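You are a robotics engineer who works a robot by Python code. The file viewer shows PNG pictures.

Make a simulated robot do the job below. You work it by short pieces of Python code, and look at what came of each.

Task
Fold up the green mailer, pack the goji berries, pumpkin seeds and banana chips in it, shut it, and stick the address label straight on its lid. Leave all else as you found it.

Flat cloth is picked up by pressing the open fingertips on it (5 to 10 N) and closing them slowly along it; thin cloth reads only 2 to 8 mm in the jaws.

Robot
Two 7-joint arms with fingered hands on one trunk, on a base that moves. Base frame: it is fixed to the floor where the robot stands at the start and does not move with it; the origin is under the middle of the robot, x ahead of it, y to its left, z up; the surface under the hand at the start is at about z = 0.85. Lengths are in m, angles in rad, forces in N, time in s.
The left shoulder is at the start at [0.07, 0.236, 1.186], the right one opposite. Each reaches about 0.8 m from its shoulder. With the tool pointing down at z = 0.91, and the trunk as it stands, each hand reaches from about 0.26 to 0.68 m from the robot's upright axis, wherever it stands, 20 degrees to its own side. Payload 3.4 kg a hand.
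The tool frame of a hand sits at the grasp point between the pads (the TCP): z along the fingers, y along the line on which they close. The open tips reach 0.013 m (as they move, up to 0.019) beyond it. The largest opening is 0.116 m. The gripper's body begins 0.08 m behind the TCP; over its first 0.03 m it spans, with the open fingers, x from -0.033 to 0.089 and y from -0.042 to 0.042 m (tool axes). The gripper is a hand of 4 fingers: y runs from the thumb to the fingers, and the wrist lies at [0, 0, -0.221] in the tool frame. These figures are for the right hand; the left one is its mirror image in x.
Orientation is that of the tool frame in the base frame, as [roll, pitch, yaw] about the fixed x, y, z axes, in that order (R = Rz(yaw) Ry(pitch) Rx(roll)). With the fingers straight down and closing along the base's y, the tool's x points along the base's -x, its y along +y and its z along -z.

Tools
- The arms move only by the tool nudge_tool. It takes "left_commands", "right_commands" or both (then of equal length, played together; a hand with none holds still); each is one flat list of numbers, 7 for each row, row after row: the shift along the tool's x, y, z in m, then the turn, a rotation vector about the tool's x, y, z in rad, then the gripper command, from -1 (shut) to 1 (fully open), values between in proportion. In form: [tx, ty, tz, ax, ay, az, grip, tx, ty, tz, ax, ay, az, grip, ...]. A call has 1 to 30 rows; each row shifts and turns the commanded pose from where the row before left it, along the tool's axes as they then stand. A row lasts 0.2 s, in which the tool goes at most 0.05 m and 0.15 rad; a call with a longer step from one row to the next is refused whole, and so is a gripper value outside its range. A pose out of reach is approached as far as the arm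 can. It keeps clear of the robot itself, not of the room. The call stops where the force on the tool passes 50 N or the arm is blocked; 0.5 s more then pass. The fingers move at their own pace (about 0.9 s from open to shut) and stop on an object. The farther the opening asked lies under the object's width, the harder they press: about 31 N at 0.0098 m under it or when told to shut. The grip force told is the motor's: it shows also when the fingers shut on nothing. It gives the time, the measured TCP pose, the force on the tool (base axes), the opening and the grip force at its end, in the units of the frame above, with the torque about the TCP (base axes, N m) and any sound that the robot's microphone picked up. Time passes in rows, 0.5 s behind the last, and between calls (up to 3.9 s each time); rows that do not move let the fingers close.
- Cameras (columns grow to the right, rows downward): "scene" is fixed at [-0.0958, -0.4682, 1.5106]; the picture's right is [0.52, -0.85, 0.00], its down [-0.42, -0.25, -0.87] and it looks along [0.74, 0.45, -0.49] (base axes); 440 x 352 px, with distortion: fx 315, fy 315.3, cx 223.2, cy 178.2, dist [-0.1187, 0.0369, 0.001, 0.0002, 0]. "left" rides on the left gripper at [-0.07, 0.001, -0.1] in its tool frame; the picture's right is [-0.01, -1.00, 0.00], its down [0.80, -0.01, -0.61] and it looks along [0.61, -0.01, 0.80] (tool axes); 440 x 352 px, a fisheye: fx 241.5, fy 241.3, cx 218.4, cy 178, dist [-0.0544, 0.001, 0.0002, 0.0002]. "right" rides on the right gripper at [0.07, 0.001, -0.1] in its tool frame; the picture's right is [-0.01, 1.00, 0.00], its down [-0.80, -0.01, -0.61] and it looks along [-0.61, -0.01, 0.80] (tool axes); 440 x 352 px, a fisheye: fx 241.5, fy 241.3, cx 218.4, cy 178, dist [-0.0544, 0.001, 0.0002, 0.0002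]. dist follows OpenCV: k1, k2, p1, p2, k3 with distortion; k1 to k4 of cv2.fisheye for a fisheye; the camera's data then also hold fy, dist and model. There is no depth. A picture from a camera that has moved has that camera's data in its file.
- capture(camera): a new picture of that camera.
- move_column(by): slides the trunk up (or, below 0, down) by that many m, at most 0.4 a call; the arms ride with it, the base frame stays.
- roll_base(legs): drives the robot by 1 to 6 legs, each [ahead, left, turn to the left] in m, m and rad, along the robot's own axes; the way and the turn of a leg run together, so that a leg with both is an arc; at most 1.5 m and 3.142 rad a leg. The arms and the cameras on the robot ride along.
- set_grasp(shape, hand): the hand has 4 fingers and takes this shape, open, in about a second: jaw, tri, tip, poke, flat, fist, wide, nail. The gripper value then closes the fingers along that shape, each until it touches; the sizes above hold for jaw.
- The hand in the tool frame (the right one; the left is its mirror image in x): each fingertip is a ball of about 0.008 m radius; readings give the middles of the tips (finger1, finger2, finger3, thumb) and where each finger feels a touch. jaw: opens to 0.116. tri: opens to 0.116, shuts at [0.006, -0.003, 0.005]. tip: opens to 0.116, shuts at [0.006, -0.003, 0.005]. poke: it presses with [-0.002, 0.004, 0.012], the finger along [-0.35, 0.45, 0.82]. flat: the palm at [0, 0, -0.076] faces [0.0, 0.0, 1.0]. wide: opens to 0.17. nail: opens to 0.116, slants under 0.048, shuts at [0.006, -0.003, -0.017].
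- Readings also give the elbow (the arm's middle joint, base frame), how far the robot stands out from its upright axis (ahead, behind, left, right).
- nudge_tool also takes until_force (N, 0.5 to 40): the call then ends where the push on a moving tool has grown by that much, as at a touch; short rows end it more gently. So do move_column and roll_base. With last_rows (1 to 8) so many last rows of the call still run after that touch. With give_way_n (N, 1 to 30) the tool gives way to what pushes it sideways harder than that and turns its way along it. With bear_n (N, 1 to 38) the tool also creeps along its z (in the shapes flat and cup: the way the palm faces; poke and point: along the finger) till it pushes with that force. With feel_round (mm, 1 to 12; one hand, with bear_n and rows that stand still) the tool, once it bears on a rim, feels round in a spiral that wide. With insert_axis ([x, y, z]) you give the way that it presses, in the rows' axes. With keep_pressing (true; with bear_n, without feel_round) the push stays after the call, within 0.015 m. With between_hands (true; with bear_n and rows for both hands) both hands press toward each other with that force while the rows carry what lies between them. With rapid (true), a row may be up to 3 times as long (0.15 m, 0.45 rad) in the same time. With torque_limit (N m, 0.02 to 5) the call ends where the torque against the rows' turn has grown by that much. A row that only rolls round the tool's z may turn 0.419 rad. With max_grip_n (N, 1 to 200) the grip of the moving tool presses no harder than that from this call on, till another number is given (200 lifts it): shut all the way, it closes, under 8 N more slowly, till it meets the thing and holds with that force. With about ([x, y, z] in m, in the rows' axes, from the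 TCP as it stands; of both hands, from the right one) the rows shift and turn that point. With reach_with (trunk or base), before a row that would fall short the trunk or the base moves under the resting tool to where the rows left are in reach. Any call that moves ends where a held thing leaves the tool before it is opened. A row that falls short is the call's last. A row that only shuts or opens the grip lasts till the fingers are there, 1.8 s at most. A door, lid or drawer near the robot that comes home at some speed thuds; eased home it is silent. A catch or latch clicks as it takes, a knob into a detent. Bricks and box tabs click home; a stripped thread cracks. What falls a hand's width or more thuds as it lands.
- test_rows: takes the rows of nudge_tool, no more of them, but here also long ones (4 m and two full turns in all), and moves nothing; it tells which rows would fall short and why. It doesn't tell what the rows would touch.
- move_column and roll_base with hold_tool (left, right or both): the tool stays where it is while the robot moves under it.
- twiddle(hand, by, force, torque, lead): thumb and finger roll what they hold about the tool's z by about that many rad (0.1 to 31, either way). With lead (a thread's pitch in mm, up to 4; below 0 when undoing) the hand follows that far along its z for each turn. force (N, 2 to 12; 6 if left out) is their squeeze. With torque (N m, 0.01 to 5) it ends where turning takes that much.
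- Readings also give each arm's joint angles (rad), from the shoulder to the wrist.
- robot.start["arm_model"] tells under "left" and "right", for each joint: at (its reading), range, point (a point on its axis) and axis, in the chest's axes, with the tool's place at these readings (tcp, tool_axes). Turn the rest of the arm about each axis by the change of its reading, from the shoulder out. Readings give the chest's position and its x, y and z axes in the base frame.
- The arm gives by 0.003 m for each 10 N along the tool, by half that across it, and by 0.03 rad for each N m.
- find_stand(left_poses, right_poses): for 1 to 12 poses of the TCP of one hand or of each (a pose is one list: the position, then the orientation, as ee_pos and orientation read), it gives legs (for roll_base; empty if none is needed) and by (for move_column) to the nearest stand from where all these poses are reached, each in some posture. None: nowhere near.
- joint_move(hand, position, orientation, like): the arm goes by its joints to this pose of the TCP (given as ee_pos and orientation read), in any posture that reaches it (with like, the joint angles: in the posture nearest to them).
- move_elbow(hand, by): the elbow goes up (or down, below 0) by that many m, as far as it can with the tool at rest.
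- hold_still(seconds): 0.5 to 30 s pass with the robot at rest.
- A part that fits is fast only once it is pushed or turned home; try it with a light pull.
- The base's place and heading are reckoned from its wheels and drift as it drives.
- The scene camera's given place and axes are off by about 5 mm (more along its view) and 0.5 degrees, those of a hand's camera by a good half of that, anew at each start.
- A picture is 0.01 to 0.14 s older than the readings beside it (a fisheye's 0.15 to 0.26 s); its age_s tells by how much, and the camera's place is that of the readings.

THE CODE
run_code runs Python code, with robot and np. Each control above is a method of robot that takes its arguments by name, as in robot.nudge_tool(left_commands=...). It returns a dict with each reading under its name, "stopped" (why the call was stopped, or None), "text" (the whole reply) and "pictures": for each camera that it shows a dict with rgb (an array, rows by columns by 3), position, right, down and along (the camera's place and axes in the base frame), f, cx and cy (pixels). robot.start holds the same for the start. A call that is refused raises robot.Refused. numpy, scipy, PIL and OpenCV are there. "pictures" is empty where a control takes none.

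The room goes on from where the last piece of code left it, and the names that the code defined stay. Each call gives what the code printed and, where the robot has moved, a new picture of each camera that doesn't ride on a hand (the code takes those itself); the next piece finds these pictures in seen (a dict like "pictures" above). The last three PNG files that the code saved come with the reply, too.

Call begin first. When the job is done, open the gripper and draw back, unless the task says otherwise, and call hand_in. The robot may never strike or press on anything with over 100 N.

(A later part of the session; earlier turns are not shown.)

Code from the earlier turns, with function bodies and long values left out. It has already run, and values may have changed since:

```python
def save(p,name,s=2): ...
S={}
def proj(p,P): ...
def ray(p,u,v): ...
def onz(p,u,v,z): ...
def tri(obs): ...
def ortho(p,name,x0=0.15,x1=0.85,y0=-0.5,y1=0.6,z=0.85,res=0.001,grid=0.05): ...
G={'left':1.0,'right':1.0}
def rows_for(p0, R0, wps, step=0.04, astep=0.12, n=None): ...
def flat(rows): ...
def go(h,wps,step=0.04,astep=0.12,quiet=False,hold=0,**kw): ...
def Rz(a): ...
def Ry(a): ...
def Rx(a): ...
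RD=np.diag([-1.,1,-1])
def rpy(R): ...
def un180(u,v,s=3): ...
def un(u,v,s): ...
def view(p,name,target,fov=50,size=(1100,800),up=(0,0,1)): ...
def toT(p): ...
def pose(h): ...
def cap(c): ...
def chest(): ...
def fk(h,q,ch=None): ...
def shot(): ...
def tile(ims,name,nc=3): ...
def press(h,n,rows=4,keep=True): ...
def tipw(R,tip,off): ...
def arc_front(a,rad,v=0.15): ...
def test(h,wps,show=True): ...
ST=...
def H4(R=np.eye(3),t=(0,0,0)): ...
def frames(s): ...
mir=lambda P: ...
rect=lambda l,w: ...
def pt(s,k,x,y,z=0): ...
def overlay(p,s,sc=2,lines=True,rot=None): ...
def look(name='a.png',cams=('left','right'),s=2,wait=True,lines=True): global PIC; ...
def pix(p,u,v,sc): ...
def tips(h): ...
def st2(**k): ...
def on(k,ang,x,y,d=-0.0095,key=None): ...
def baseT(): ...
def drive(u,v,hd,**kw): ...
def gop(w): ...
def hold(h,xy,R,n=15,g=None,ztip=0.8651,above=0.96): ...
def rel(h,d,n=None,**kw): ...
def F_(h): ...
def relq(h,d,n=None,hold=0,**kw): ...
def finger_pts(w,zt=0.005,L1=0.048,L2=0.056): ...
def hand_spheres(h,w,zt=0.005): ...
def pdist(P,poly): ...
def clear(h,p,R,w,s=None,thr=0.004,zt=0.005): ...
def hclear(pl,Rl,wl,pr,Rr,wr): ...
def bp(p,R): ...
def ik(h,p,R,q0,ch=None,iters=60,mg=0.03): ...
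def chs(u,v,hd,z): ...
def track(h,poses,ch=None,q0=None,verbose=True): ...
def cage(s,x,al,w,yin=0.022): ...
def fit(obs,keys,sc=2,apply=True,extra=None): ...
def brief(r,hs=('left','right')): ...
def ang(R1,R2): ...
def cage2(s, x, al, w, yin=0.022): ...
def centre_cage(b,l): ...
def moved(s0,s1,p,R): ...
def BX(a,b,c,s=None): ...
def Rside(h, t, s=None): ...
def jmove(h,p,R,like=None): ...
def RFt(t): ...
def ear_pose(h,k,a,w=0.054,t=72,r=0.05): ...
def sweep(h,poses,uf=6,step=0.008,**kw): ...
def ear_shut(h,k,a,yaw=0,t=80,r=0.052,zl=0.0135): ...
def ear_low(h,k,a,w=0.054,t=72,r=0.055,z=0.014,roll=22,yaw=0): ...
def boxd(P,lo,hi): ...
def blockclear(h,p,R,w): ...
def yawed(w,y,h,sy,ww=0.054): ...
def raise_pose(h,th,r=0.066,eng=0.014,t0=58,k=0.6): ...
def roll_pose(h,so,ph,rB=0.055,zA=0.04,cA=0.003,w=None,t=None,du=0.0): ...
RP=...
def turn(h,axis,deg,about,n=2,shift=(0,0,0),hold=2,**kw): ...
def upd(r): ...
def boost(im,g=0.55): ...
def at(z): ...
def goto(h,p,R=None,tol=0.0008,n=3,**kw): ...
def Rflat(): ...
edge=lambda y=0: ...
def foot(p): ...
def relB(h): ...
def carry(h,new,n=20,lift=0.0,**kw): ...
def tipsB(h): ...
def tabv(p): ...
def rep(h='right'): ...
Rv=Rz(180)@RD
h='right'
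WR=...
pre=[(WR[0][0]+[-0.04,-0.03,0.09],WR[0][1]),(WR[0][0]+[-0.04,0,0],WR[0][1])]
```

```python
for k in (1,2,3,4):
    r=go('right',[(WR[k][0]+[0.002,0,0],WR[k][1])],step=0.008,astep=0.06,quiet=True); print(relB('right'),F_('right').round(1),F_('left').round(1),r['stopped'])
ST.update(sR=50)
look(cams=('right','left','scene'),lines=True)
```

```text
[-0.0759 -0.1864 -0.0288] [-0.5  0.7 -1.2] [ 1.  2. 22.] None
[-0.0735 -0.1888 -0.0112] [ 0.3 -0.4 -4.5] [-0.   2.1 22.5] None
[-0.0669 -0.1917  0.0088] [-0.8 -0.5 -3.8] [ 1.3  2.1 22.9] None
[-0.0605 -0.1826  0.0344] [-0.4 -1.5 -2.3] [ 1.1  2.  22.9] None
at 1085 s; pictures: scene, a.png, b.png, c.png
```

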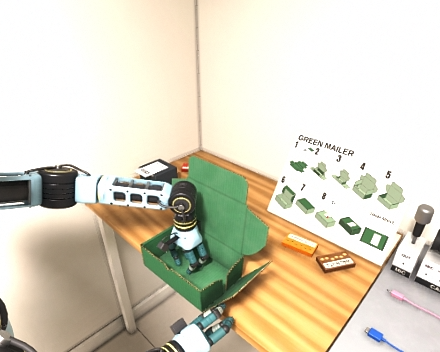

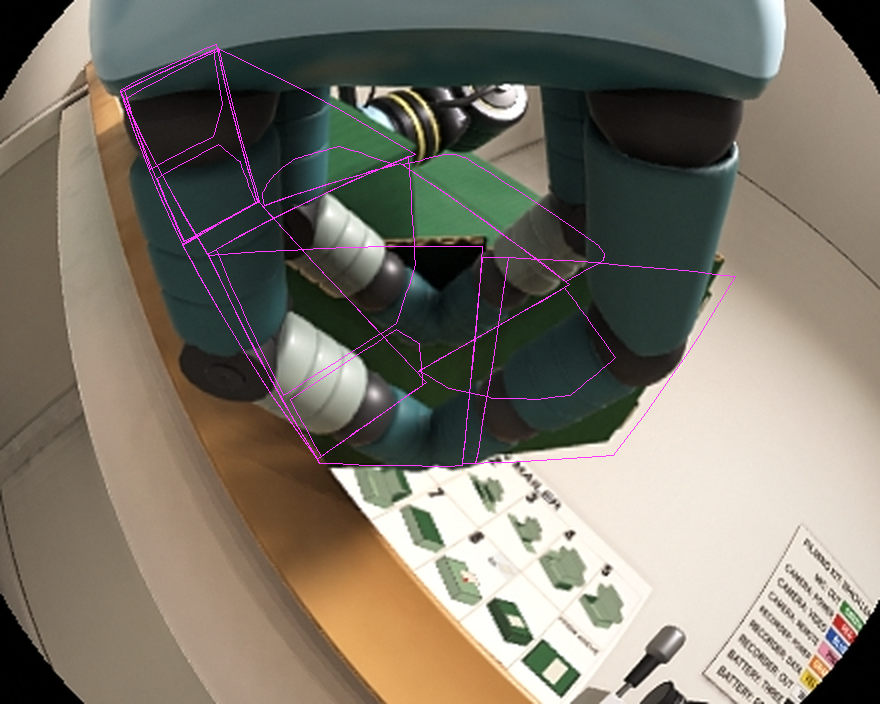

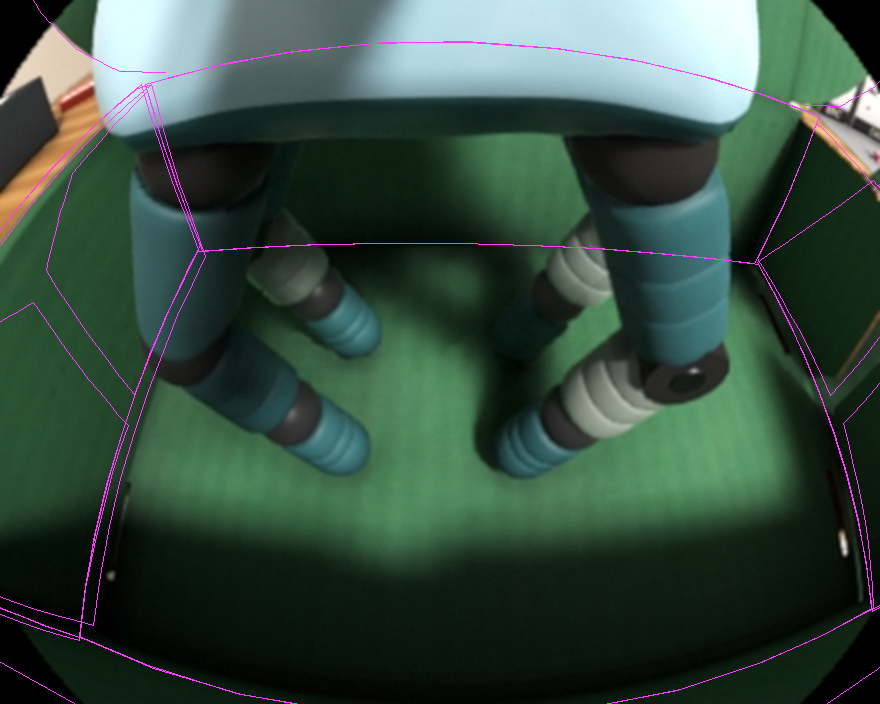

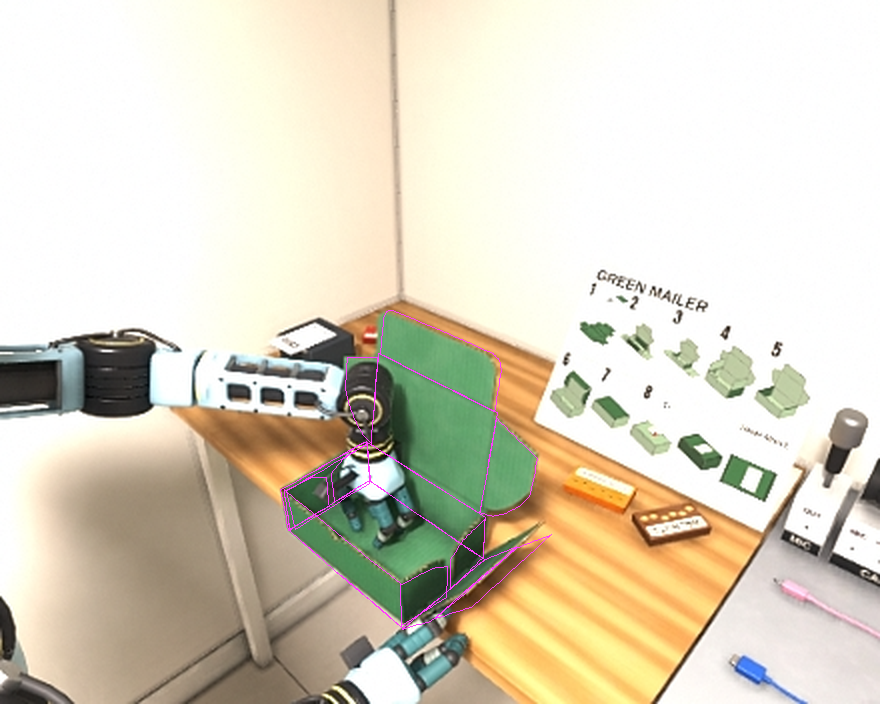

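```python
for k in (5,6,7,8):
    r=go('right',[WR[k]],step=0.008,astep=0.06,quiet=True); print(relB('right'),F_('right').round(1),F_('left').round(1),r['stopped'])
    if np.linalg.norm(F_('right'))>12: break
ST.update(sR=90)
look(cams=('right','left','scene'),lines=True)
```

```text
[-0.056  -0.1741  0.0529] [-0.  -1.7 -2.1] [ 0.2  1.9 23.5] None
[-0.0522 -0.1595  0.0601] [-0.3 -1.9 -0.4] [ 1.4  0.4 22.2] None
[-0.048  -0.1536  0.0659] [-0.4 -2.  -0.5] [ 1.7  5.6 20.9] None
[-0.0486 -0.1505  0.0685] [  1.6 -10.4  -0.2] [ 0.5  5.5 23.2] None
at 1091 s; pictures: scene, a.png, b.png, c.png
```

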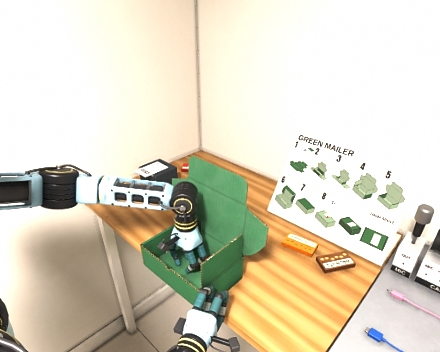

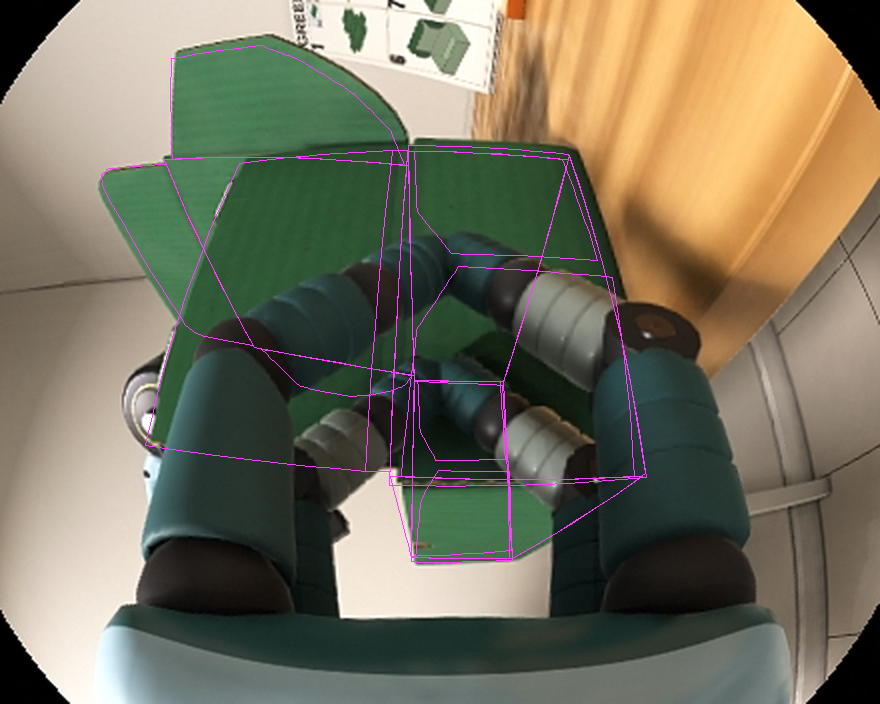

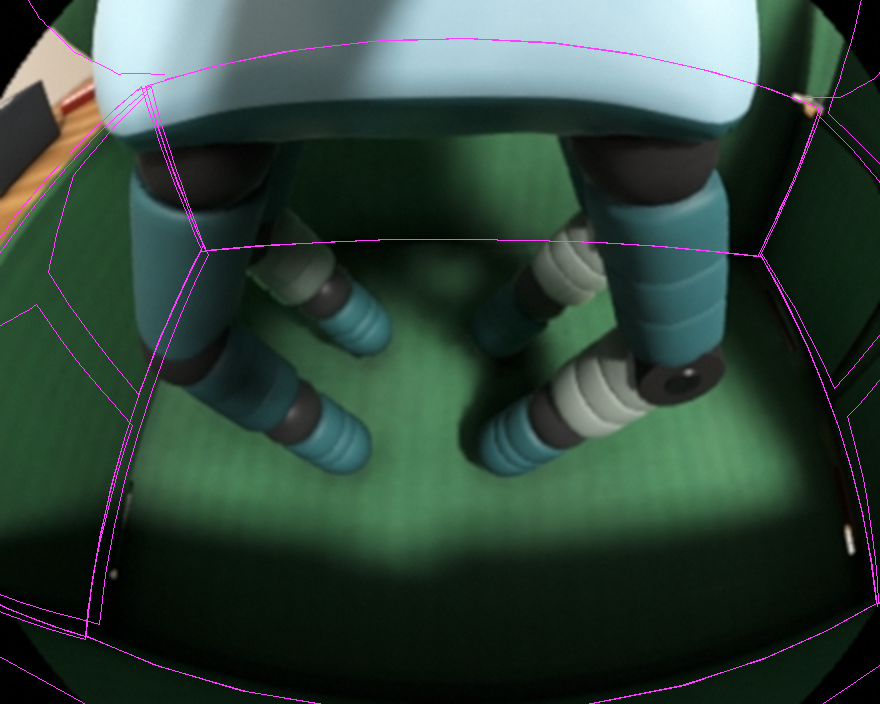

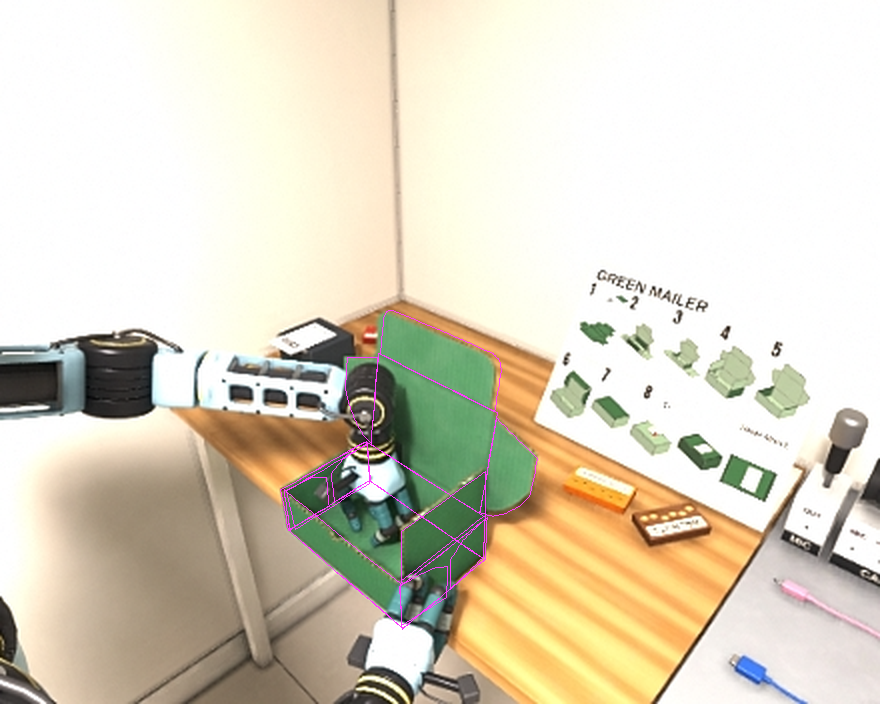

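```python
r=relq('right',[0,-0.002,0],n=1); upd(robot.hold_still(seconds=25))
r=go('right',[WR[6],WR[5],WR[4]],step=0.012,astep=0.08,quiet=True)
r=relq('right',[-0.05,-0.02,0.0],n=4,hold=1); brief(r)
look(cams=('right','scene'),lines=False)
ch=chs(-0.04,0.0,0,1.217)
RR=[roll_pose('right',**k) for k in RP]
track('right',[(RR[0][0]+[0,-0.03,0.07],RR[0][1])]+[(x[0],x[1]) for x in RR],ch)
for k,x in zip(RP,RR): print(k,np.round(x[0],3),round(x[3],3),round(x[4]),clear('right',x[0],x[1],x[3],x[5]),hclear(BX(0.012,0.045,0.015),Rv,0.03,x[0],x[1],x[3]),clear('left',BX(0.012,0.045,0.025),Rv,0.03,x[5]))
```

```text
t=1121.6 stop=None
  left pT=[0.412  0.0422 0.8654] z=[-0.    0.01 -1.  ] y=[ 0.   -1.   -0.01] F=[ 0.7  3.  21.9] op=0.0302 gf=0.7 elb=[0.19 0.24 1.14]
  right pT=[ 0.292  -0.1797  0.8849] z=[ 1.   -0.03 -0.02] y=[ 0.    0.64 -0.77] F=[-0.3  0.9 -0.7] op=0.0000 gf=30.8 elb=[ 0.01 -0.42  1.05]
  | left_touch: [[-0.018, 0.0213, 0.0117], [0.0185, 0.02, 0.0119], [0.0188, -0.0211, 0.013], [-0.0196, -0.0244, 0.0138]]
   right 0 [ 0.86  1.22 -1.26  1.4   2.83 -1.33 -1.92] elb [ 0.12 -0.48  1.15] wr [ 0.4  -0.46  1.03]
   right 0 [ 0.78  1.06 -1.3   1.27  2.82 -1.28 -2.05] elb [ 0.14 -0.46  1.11] wr [ 0.4  -0.43  0.96]
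   right 0 [ 0.86  1.12 -1.31  1.55  2.74 -1.06 -1.86] elb [ 0.14 -0.47  1.13] wr [ 0.4  -0.37  1.01]
   right 0 [ 0.95  1.07 -1.37  1.69  2.59 -0.88 -1.68] elb [ 0.16 -0.46  1.13] wr [ 0.4  -0.31  1.03]
   right 0 [ 1.17  1.03 -1.54  1.79  2.23 -0.79 -1.29] elb [ 0.18 -0.46  1.15] wr [ 0.4  -0.27  1.07]
   right 0 [ 1.34  0.95 -1.67  1.83  1.95 -0.81 -0.96] elb [ 0.2  -0.44  1.17] wr [ 0.4  -0.23  1.09]
   right 0 [ 1.48  0.82 -1.78  1.84  1.73 -0.91 -0.66] elb [ 0.23 -0.42  1.19] wr [ 0.4  -0.18  1.11]
   right 0 [ 1.55  0.68 -1.85  1.81  1.62 -1.04 -0.49] elb [ 0.26 -0.39  1.2 ] wr [ 0.4  -0.14  1.12]
   right 0 [ 1.59  0.57 -1.9   1.76  1.57 -1.15 -0.39] elb [ 0.27 -0.36  1.21] wr [ 0.4  -0.1   1.12]
   right 0 [ 1.58  0.55 -1.92  1.74  1.55 -1.15 -0.38] elb [ 0.27 -0.36  1.21] wr [ 0.4  -0.1   1.11]
   right 0 [ 1.58  0.54 -1.94  1.73  1.53 -1.18 -0.37] elb [ 0.28 -0.36  1.21] wr [ 0.4 -0.1  1.1]
{'so': 44, 'ph': 0, 'w': 0.05, 't': 78} [ 0.404 -0.216  0.91 ] 0.05 78 {'tipc+:iR': 0, 'finc+:iR': 1, 'tipo+:iR': 0, 'fino+:iR': 1} 0.207 {}
{'so': 68, 'ph': 12, 'w': 0.05, 't': 75} [ 0.404 -0.161  0.952] 0.05 75 {'tipc+:iR': 0, 'tipo+:iR': 0} 0.164 {}
{'so': 88, 'ph': 25, 'w': 0.06, 't': 70} [ 0.404 -0.104  0.956] 0.06 70 {'tipc+:iR': 0, 'tipc-:eFR': 1, 'tipc-:sR': 3, 'tipo+:iR': 0, 'tipo-:eBR': 4, 'tipo-:sR': 3} 0.104 {}
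{'so': 91, 'ph': 50, 'cA': 0.012} [ 0.404 -0.092  0.938] 0.09 54 {'tipc+:iR': 0, 'tipo+:iR': 0} 0.075 {}
{'so': 91, 'ph': 75, 'cA': 0.008} [ 0.404 -0.081  0.928] 0.082 42 {'tipc+:iR': 0, 'tipc-:eFR': 2, 'tipo+:iR': 0} 0.057 {}
{'so': 91, 'ph': 100, 'cA': 0.005} [ 0.404 -0.076  0.916] 0.07 28 {'tipc+:iR': 0, 'tipc-:eFR': 0, 'tipo+:iR': 0, 'tipo-:eBR': 3} 0.041 {}
{'so': 91, 'ph': 120, 'cA': 0.002} [ 0.404 -0.075  0.907] 0.057 16 {'tipc+:iR': 0, 'tipc-:eFR': -3, 'tipc-:sR': 2, 'tipo+:iR': 0, 'tipo-:eBR': 0, 'tipo-:sR': 2} 0.039 {}
{'so': 91, 'ph': 140, 'cA': 0.0, 'zA': 0.036} [ 0.404 -0.078  0.896] 0.043 7 {'tipc+:iR': 0, 'tipc-:eFR': -5, 'tipc-:sR': 0, 'finc-:eFR': 3, 'tipo+:iR': 0, 'tipo-:eBR': -2, 'tipo-:sR': 0} 0.04 {}
{'so': 91, 'ph': 160, 'cA': 0, 'zA': 0.026} [ 0.404 -0.085  0.884] 0.028 5 {'tipc+:iR': 0, 'tipc-:eFR': -5, 'tipc-:sR': 0, 'finc-:eFR': 3, 'tipo+:iR': 0, 'tipo-:eBR': -2, 'tipo-:sR': 0} 0.043 {}
{'so': 90, 'ph': 178, 'cA': 0, 'zA': 0.022} [ 0.404 -0.093  0.879] 0.012 2 {'tipc+:iR': 0, 'tipc-:eFR': -5, 'tipc-:sR': 0, 'tipo+:iR': 0, 'tipo-:eBR': -2, 'tipo-:sR': 0} 0.051 {}
at 1122 s; pictures: scene, a.png, b.png
```

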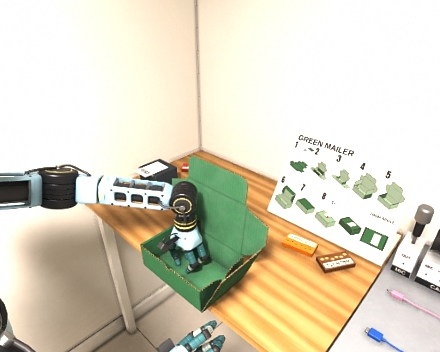

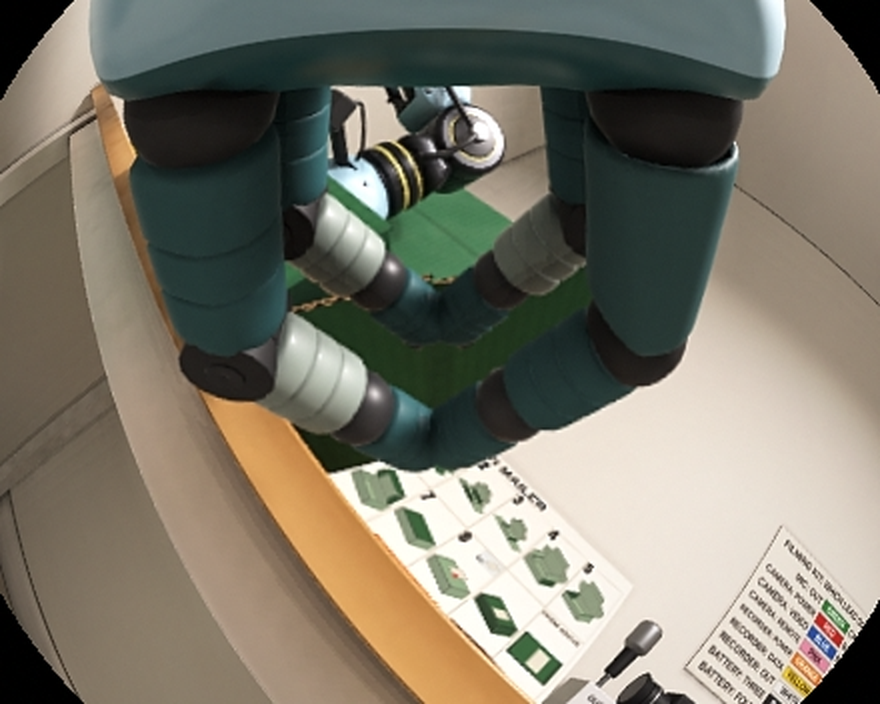

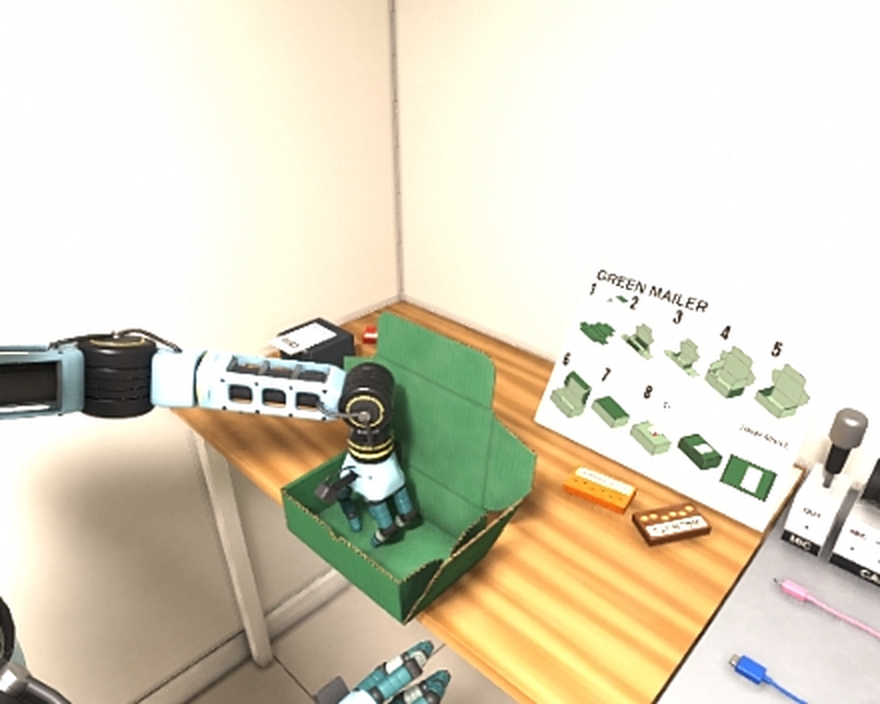

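```python
Wr=[(np.array([0.30,-0.27,0.96]),Ry(-50)@Rx(25)@RD),(np.array([0.34,-0.31,1.02]),Rx(45)@RD)]
track('right',Wr); test('right',Wr)
r=go('right',Wr,step=0.025,astep=0.1)
r=go('left',(BX(0.0,0.04,0.135),Rv),step=0.015)
r=go('left',(np.array([0.31,0.10,0.99]),Rv),step=0.02,quiet=True)
drive(-0.035,0.005,0)
r=go('left',(BX(0.0,0.1168,0.125),Rv,gop(0.04)),step=0.02)
ST.update(sR=62)
look(cams=('left','right'),lines=True)
```

```text
right 0 [ 0.36  1.78 -0.95  2.27  0.43 -0.08 -0.27] elb [-0.07 -0.49  1.26] wr [ 0.15 -0.36  1.09]
   right 0 [-0.83  2.54 -0.15  1.34  0.41  1.29  0.86] elb [ 0.11 -0.38  1.35] wr [ 0.34 -0.47  1.18]
every row is in reach
t=1127.4 stop=None
  right pT=[ 0.3412 -0.308   1.0191] z=[-0.    0.7  -0.71] y=[-0.    0.71  0.7 ] F=[ 0.4 -0.1  0.4] op=0.0000 gf=30.6 elb=[ 0.1  -0.38  1.35]
t=1129.6 stop=None
  left pT=[0.4072 0.0642 0.9738] z=[ 0.01 -0.01 -1.  ] y=[-0.01 -1.    0.01] F=[-0.2  0.7  0.9] op=0.0295 gf=0.0 elb=[0.2  0.29 1.18]
t=1133.2 stop=None
  left pT=[0.4241 0.0869 0.9899] z=[-0.01 -0.   -1.  ] y=[ 0. -1.  0.] F=[ 0.2 -0.3 -0.1] op=0.0295 gf=0.1 elb=[0.28 0.36 1.17]
  right pT=[ 0.4569 -0.3223  1.0161] z=[-0.    0.71 -0.71] y=[-0.    0.71  0.71] F=[-0.1  0.3 -0.4] op=0.0000 gf=30.7 elb=[ 0.21 -0.4   1.35]
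(np.float64(-0.029628843255227803), np.float64(0.00760602704157315), np.float64(-0.20400103628653454)) [0.539, 0.263, 0.415, 0.546]
t=1134.4 stop=None
  left pT=[0.4022 0.1377 0.9773] z=[ 0.  0. -1.] y=[ 0. -1. -0.] F=[ 0.1  0.5 -0.2] op=0.0393 gf=0.0 elb=[0.25 0.4  1.16]
at 1135 s; pictures: scene, a.png, b.png
```

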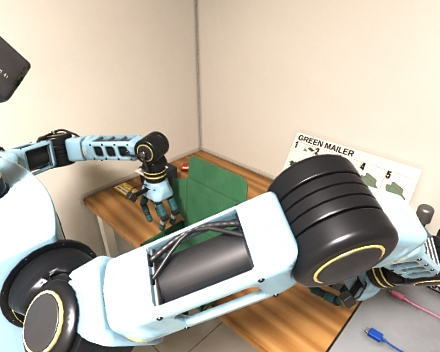

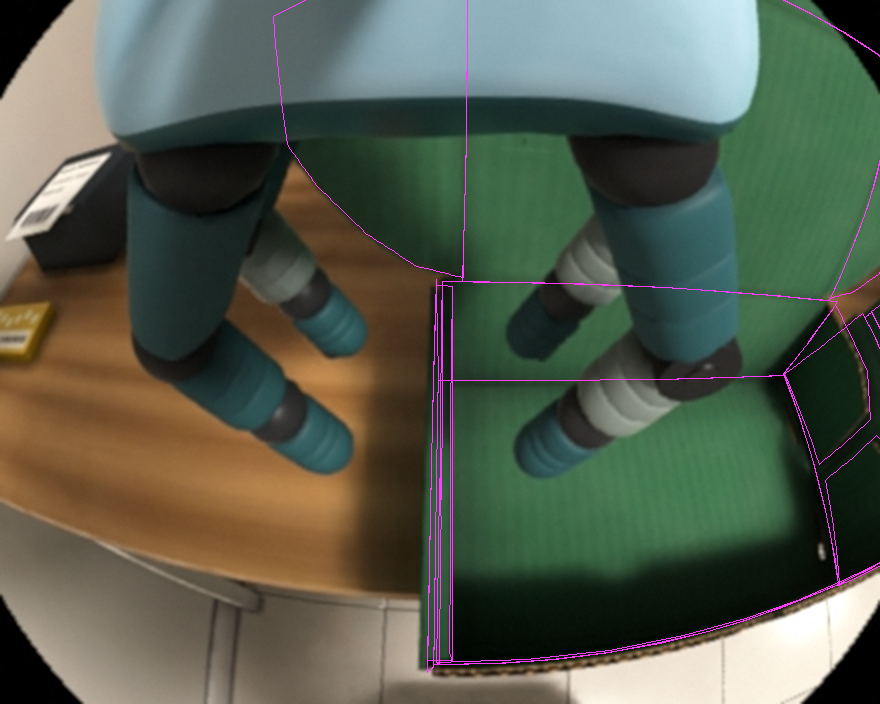

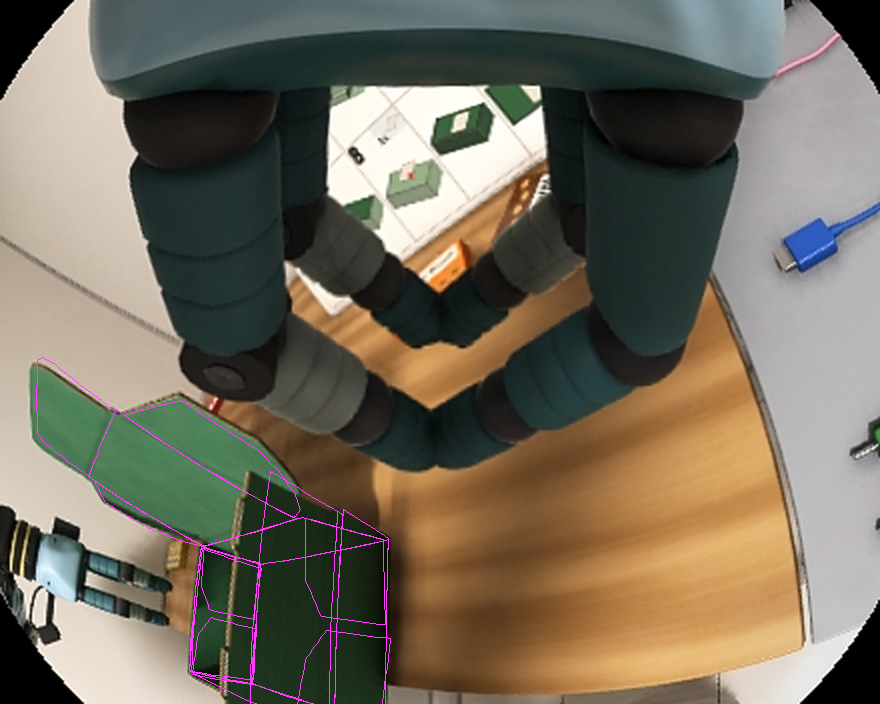

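```python
r=upd(robot.move_elbow(hand='right',by=-0.2)); brief(r,('right',)); print(S['right_joint angles'], robot.start['arm_model']['right']['range'])
obs=[(PIC['left'],'F',0.0775,-0.1185,434,670),(PIC['left'],'base',0.0768,-0.119,785,376),(PIC['left'],'sL',0.0775,-0.076,434,285),(PIC['right'],'base',0.0768,-0.121,388,540),(PIC['right'],'iR',0.0755,0.074,246,474)]
fit(obs,['u','v','yaw','sR'],2)
Rv=Rz(ST['yaw'])@Rz(180)@RD
r=goto('left',BX(-0.003,0.1168,0.045),Rv,step=0.012)
r=upd(robot.nudge_tool(left_commands=[0,0,0,0,0,0,-1]*5,max_grip_n=18)); G['left']=-1; brief(r,('left',))
r=carry('left',dict(u=0.436,v=0.025,yaw=0.0))
G['left']=gop(0.04); r=relq('left',[0,0,0],n=1,hold=3,max_grip_n=200)
Rv=Rz(180)@RD
r=go('left',[(BX(-0.003,0.1168,0.12),Rv),(BX(0.008,0.045,0.12),Rv,gop(0.03))],step=0.02)
look(cams=('left','right'),lines=True)
RR=[roll_pose('right',**k) for k in RP]
track('right',[(RR[0][0]+[0,-0.03,0.07],RR[0][1])]+[(x[0],x[1]) for x in RR])
```

```text
t=1136.4 stop=None
  right pT=[ 0.4547 -0.3229  1.016 ] z=[-0.    0.7  -0.71] y=[-0.    0.71  0.7 ] F=[-0.7  0.3  0.2] op=0.0000 gf=30.9 elb=[ 0.16 -0.47  1.26]
  | right hand out of reach, approached as far as the arm can: row 1
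[-1.044, 1.991, 0.703, 1.361, -0.461, 1.297, 1.388] [[-1.15192, 2.96706], [-0.40143, 2.56563], [-2.56563, 2.56563], [0.03491, 2.51327], [-2.86234, 2.86234], [-2.00713, 2.00713], [-3.00197, 3.00197]]
{'u': 0.4017, 'v': 0.0228, 'yaw': -0.0244, 'sR': 68.1492} [ 0.2  0.3  0.9 -1.  -0.6 -0.5  0.1 -0.9  0.1  1.1]
t=1141.1 stop=None
  left pT=[0.3992 0.139  0.8956] z=[-0.01 -0.   -1.  ] y=[-0. -1.  0.] F=[-0.2  0.6  0.2] op=0.0052 gf=17.5 elb=[0.24 0.4  1.13]
  | left_touch: [[-0.0182, 0.0036, 0.0046], [0.0187, 0.0046, 0.0046], [0.0185, -0.0047, 0.0043], [-0.0175, -0.0052, 0.0047]]
t=1143.2 stop=None
  left pT=[0.434  0.1441 0.8954] z=[-0.01 -0.   -1.  ] y=[-0. -1.  0.] F=[-0.5 -0.  -0.1] op=0.0053 gf=17.8 elb=[0.26 0.39 1.13]
  | left_touch: [[-0.0189, 0.0048, 0.005], [0.0192, 0.0046, 0.0049], [0.0191, -0.0052, 0.0044], [-0.0178, -0.0045, 0.0035]]
t=1147.2 stop=None
  left pT=[0.442 0.068 0.971] z=[-0. -0. -1.] y=[-0. -1.  0.] F=[-0.3 -0.3  0.2] op=0.0299 gf=0.0 elb=[0.29 0.34 1.16]
   right 27 [-1.12  2.5  -0.06  1.35  0.86  1.49  0.52] elb [ 0.22 -0.44  1.27] wr [ 0.43 -0.46  1.05]
   right 67 [-1.12  2.29  0.19  1.54  0.59  1.07  0.55] elb [ 0.25 -0.4   1.29] wr [ 0.41 -0.43  1.03]
   right 19 [-1.12  2.54  0.11  1.59  0.84  1.17  0.52] elb [ 0.26 -0.38  1.29] wr [ 0.42 -0.37  1.03]
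   right 13 [-1.12  2.54  0.28  1.68  0.77  0.94  0.61] elb [ 0.26 -0.38  1.29] wr [ 0.42 -0.31  1.05]
   right 2 [-1.12  2.54  0.42  1.71  0.42  0.67  0.93] elb [ 0.26 -0.38  1.29] wr [ 0.43 -0.27  1.07]
   right 2 [-1.12  2.54  0.56  1.75 -0.11  0.52  1.46] elb [ 0.26 -0.37  1.3 ] wr [ 0.43 -0.23  1.09]
   right 14 [-1.12  2.54  0.68  1.83 -0.79  0.52  2.14] elb [ 0.26 -0.37  1.3 ] wr [ 0.42 -0.19  1.12]
   right 33 [-1.12  2.54  0.75  1.89 -1.15  0.62  2.5 ] elb [ 0.26 -0.37  1.3 ] wr [ 0.41 -0.17  1.13]
   right 51 [-1.12  2.54  0.77  1.93 -1.33  0.71  2.66] elb [ 0.26 -0.37  1.3 ] wr [ 0.4  -0.16  1.13]
   right 56 [-1.12  2.54  0.74  1.94 -1.36  0.71  2.68] elb [ 0.26 -0.37  1.3 ] wr [ 0.4  -0.16  1.13]
   right 58 [-1.12  2.54  0.73  1.94 -1.39  0.73  2.69] elb [ 0.26 -0.37  1.3 ] wr [ 0.39 -0.16  1.12]
at 1148 s; pictures: scene, a.png, b.png
```

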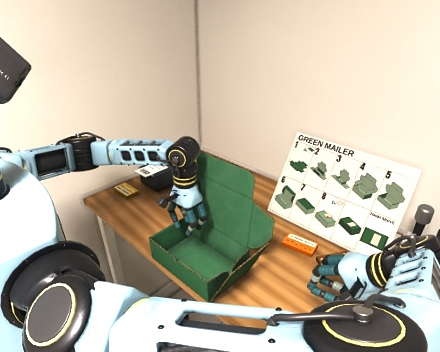

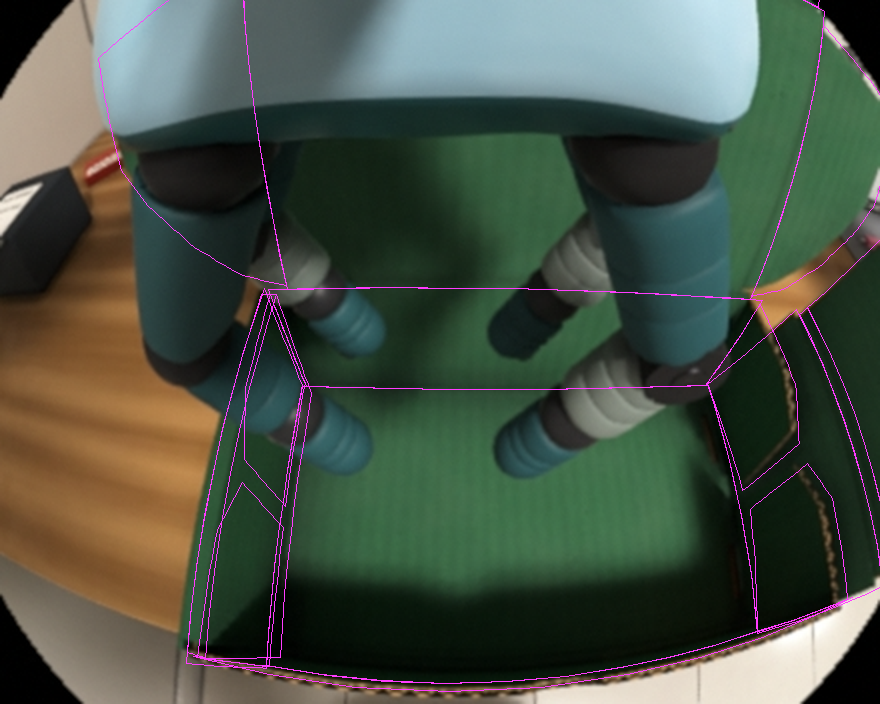

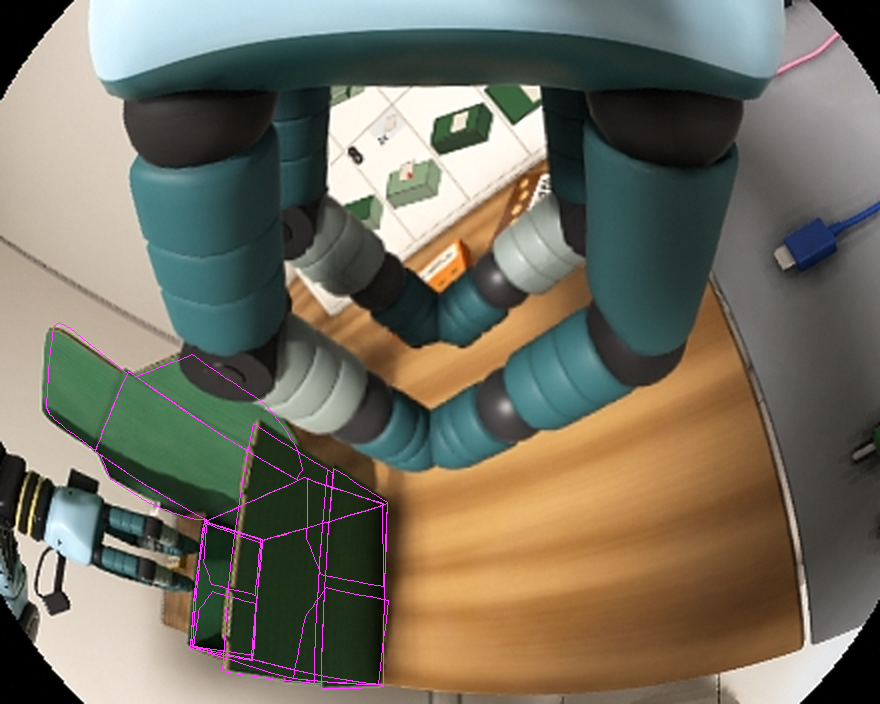

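```python
def simj(h,p,R,like,ch=None):
    ch=ch or chest(); q0=np.array(S[h+'_joint angles']); q1,e,_=ik(h,np.array(p),R,np.array(like,float),ch,iters=80); print('target',q1.round(2),'err',round(e,4))
    for t in np.linspace(0,1,7):
        pp,RR_,pts,_=fk(h,q0+t*(q1-q0),ch); print('  ',pp.round(3),'z',RR_[:,2].round(2),'elb',np.round(pts[3],2),'wr',np.round(pts[5],2))
    return q1
q1=simj('right',[0.42,-0.34,1.06],Rx(50)@RD,[1.0,1.2,-1.2,1.4,-0.5,1.2,1.4])
track('right',[(RR[1][0]+[0,-0.06,0.03],RR[1][1])]+[(x[0],x[1]) for x in RR[1:]],q0=q1)
```

```text
target [ 1.23  1.38 -1.22  1.44 -0.77  1.55  1.61] err 0.0
   [ 0.453 -0.324  1.018] z [-0.    0.71 -0.71] elb [ 0.16 -0.47  1.26] wr [ 0.45 -0.48  1.17]
   [ 0.435 -0.391  1.046] z [ 0.1   0.66 -0.75] elb [ 0.12 -0.49  1.28] wr [ 0.41 -0.54  1.21]
   [ 0.412 -0.43   1.056] z [ 0.17  0.66 -0.73] elb [ 0.08 -0.5   1.27] wr [ 0.37 -0.58  1.22]
   [ 0.397 -0.437  1.052] z [ 0.2   0.7  -0.69] elb [ 0.06 -0.5   1.24] wr [ 0.35 -0.59  1.2 ]
   [ 0.396 -0.417  1.045] z [ 0.17  0.75 -0.64] elb [ 0.07 -0.5   1.22] wr [ 0.36 -0.58  1.19]
   [ 0.407 -0.38   1.047] z [ 0.1   0.78 -0.62] elb [ 0.09 -0.5   1.2 ] wr [ 0.39 -0.55  1.18]
   [ 0.42 -0.34  1.06] z [ 0.    0.77 -0.64] elb [ 0.12 -0.49  1.2 ] wr [ 0.42 -0.51  1.2 ]
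   right 0 [ 0.94  1.16 -1.29  1.4  -0.38  1.27  1.3 ] elb [ 0.15 -0.47  1.14] wr [ 0.44 -0.43  1.04]
   right 0 [ 0.91  1.06 -1.32  1.45 -0.41  1.11  1.29] elb [ 0.17 -0.46  1.13] wr [ 0.44 -0.37  1.01]
   right 0 [ 0.99  1.01 -1.37  1.59 -0.54  0.92  1.46] elb [ 0.18 -0.45  1.13] wr [ 0.44 -0.31  1.03]
   right 0 [ 1.19  0.99 -1.54  1.69 -0.87  0.83  1.81] elb [ 0.2  -0.44  1.15] wr [ 0.44 -0.27  1.07]
   right 0 [ 1.36  0.91 -1.68  1.75 -1.13  0.83  2.12] elb [ 0.22 -0.43  1.17] wr [ 0.44 -0.23  1.09]
   right 0 [ 1.5   0.78 -1.8   1.75 -1.35  0.92  2.41] elb [ 0.25 -0.41  1.19] wr [ 0.44 -0.18  1.11]
   right 0 [ 1.58  0.65 -1.87  1.72 -1.46  1.03  2.58] elb [ 0.27 -0.38  1.21] wr [ 0.44 -0.13  1.12]
   right 0 [ 1.61  0.54 -1.93  1.67 -1.52  1.13  2.68] elb [ 0.29 -0.35  1.22] wr [ 0.44 -0.1   1.12]
   right 0 [ 1.6   0.52 -1.95  1.66 -1.54  1.14  2.69] elb [ 0.29 -0.35  1.21] wr [ 0.44 -0.1   1.11]
   right 0 [ 1.6   0.51 -1.97  1.65 -1.56  1.16  2.7 ] elb [ 0.29 -0.34  1.21] wr [ 0.44 -0.1   1.1 ]
at 1148 s; pictures: none, as the robot has not moved
```

```python
jmove('right',np.array([0.42,-0.34,1.06]),Rx(50)@RD,like=q1)
hold('left',BX(0.006,0.045,0)[:2],Rv,n=24,g=gop(0.03))
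x0=roll_pose('right',so=58,ph=0,w=0.05,t=76)
r=go('right',[(x0[0]+[0,-0.05,0.05],x0[1],x0[2]),(x0[0],x0[1])],step=0.02)
print(S['right_joint angles'])
look(cams=('right','left'),lines=True)
```

```text
t=1151.8 stop=None
  right pT=[ 0.4208 -0.3405  1.0593] z=[-0.    0.77 -0.64] y=[0.   0.64 0.77] F=[ 0.8 -0.5 -0.2] op=0.0000 gf=31.0 elb=[ 0.11 -0.49  1.2 ]
  q [1.077, 1.377, -1.049, 1.44, -0.796, 1.553, 1.611]
t=1156.4 stop=None
  left pT=[0.445  0.0733 0.8639] z=[-0.    0.01 -1.  ] y=[ 0.   -1.   -0.01] F=[ 0.6  3.3 19.3] op=0.0281 gf=3.7 elb=[0.28 0.33 1.12]
  | left_touch: [[-0.019, 0.0146, 0.0109], -, -, [-0.0204, -0.0191, 0.0111]]
t=1160.0 stop=None
  right pT=[ 0.4402 -0.1896  0.9331] z=[-0.    0.97 -0.24] y=[0.   0.24 0.97] F=[ 0.6  0.5 -0.4] op=0.0496 gf=0.0 elb=[ 0.16 -0.44  1.11]
[0.745, 0.984, -1.119, 1.255, -0.489, 1.274, 1.248]
at 1161 s; pictures: scene, a.png, b.png
```

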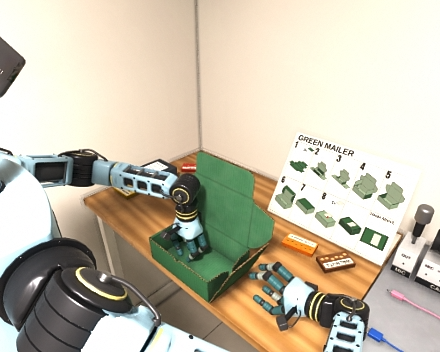

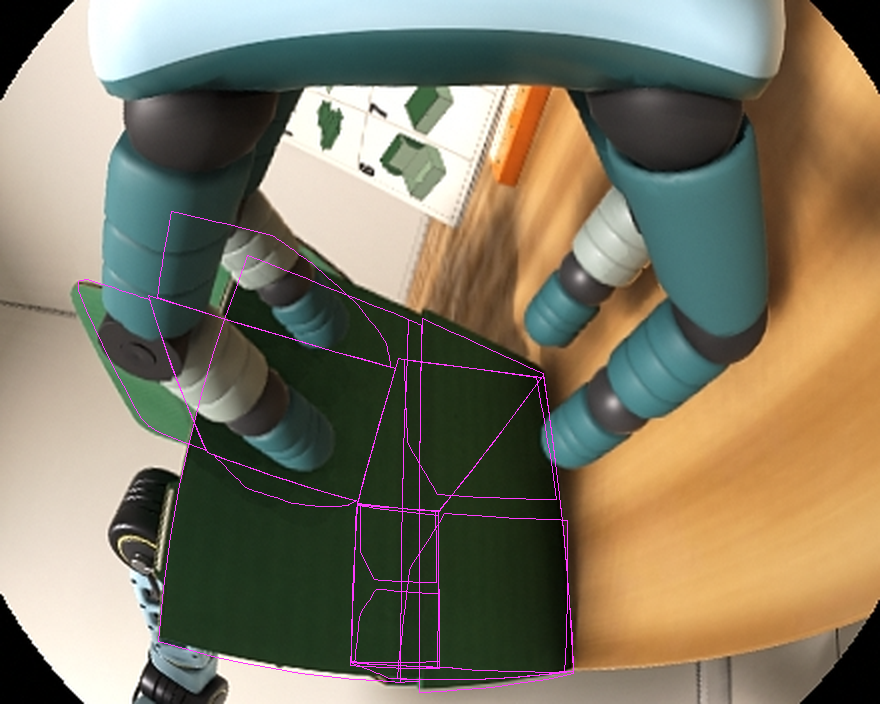

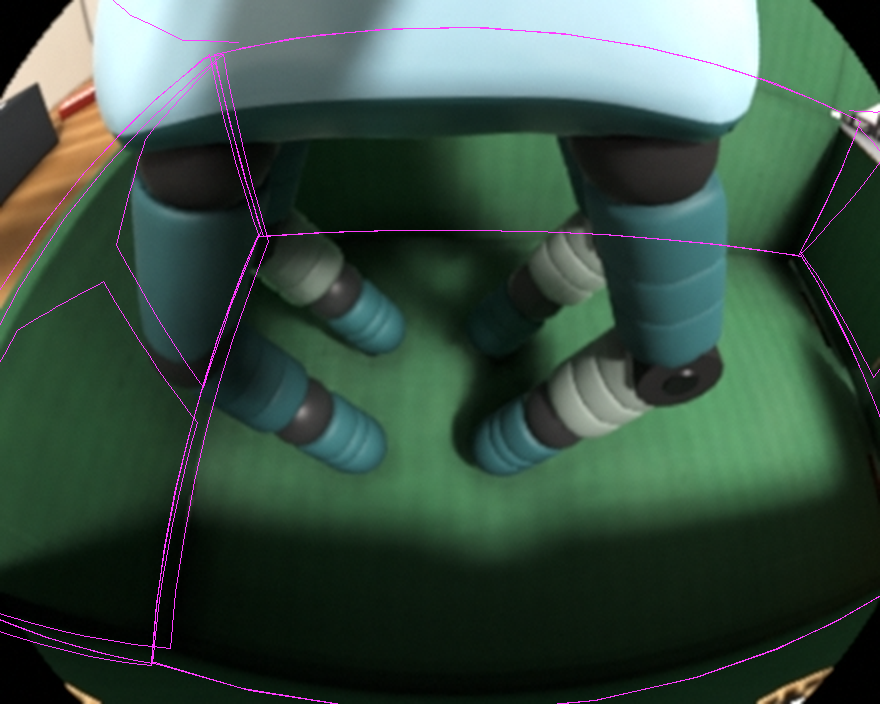

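```python
RP2=[dict(so=68,ph=12,rB=.045,w=.05,t=75),dict(so=88,ph=25,rB=.045,w=.06,t=70),dict(so=91,ph=50,rB=.047,cA=.012),dict(so=91,ph=75,rB=.05,cA=.008),dict(so=91,ph=100,rB=.054,cA=.005),dict(so=91,ph=120,rB=.057,cA=.002),dict(so=91,ph=140,rB=.06,cA=0,zA=.032),dict(so=91,ph=160,rB=.063,cA=0,zA=.02),dict(so=90,ph=178,rB=.063,cA=0,zA=.016)]
RR=[roll_pose('right',**k) for k in RP2]
for k,x in zip(RP2,RR): print(k['ph'],np.round(x[0],3),round(x[3],3),round(x[4]),clear('right',x[0],x[1],x[3],x[5]),hclear(pose('left')[0],Rv,0.03,x[0],x[1],x[3]))
for x in RR[:6]:
    r=go('right',[(x[0],x[1],x[2])],step=0.008,astep=0.06,quiet=True); print(relB('right'),F_('right').round(1),S['right_opening'],S['right_gripper_force'],F_('left').round(1),r['stopped'])
    if np.linalg.norm(F_('right'))>18 or r['stopped']: break
ST.update(sR=x[5]['sR'],iR=x[5]['iR'])
look(cams=('right','left'),lines=True)
```

```text
12 [ 0.436 -0.157  0.942] 0.05 75 {'tipc+:iR': 0, 'tipo+:iR': 0} 0.159
25 [ 0.436 -0.106  0.947] 0.06 70 {'tipc+:iR': 0, 'tipo+:iR': 0} 0.109
50 [ 0.436 -0.093  0.935] 0.082 55 {'tipc+:iR': 0, 'tipo+:iR': 0} 0.082
75 [ 0.436 -0.081  0.927] 0.078 43 {'tipc+:iR': 0, 'tipc-:eFR': 2, 'tipo+:iR': 0} 0.061
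100 [ 0.436 -0.074  0.916] 0.07 28 {'tipc+:iR': 0, 'tipc-:eFR': 0, 'tipo+:iR': 0, 'tipo-:eBR': 3} 0.042
120 [ 0.436 -0.072  0.906] 0.059 15 {'tipc+:iR': 0, 'tipc-:eFR': -3, 'tipc-:sR': 2, 'tipo+:iR': 0, 'tipo-:eBR': 0, 'tipo-:sR': 2} 0.038
140 [ 0.436 -0.074  0.892] 0.046 6 {'tipc+:iR': 0, 'tipc-:eFR': -5, 'tipc-:sR': 0, 'finc-:eFR': 2, 'tipo+:iR': 0, 'tipo-:eBR': -2, 'tipo-:sR': 0} 0.036
160 [ 0.436 -0.081  0.878] 0.031 2 {'tipc+:iR': 0, 'tipc-:eFR': -5, 'tipc-:sR': 0, 'finc-:eFR': 3, 'tipo+:iR': 0, 'tipo-:eBR': -2, 'tipo-:sR': 0} 0.037
178 [ 0.436 -0.091  0.872] 0.012 -2 {'tipc+:iR': 0, 'tipc-:eFR': -5, 'tipc-:sR': 0, 'finc-:eFR': 3, 'tipo+:iR': 0, 'tipo-:eBR': -2, 'tipo-:sR': 0} 0.046
[-0.0041 -0.1829  0.0926] [-0.3 -0.4  0.6] 0.0496 0.0 [-1.6  2.5 25.8] None
[ 0.0031 -0.133   0.0973] [-0.1 -0.4 -0.1] 0.0595 0.0 [-1.9  3.2 25.5] None
[-0.0015 -0.1155  0.0837] [ 2.1 -0.7  2.5] 0.0808 0.1 [-1.4  2.6 24.7] None
[ 0.0018 -0.1086  0.0768] [-0.4 -1.4  2. ] 0.0771 0.0 [-1.1  2.6 24.6] None
[-0.0017 -0.0958  0.0682] [0.5 1.  1.2] 0.075 0.1 [ 0.4  0.4 22.5] None
[-0.0001 -0.0982  0.0574] [-1.4 -2.2  1.5] 0.0494 2.6 [-0.1  2.1 21.9] None
at 1171 s; pictures: scene, a.png, b.png
```

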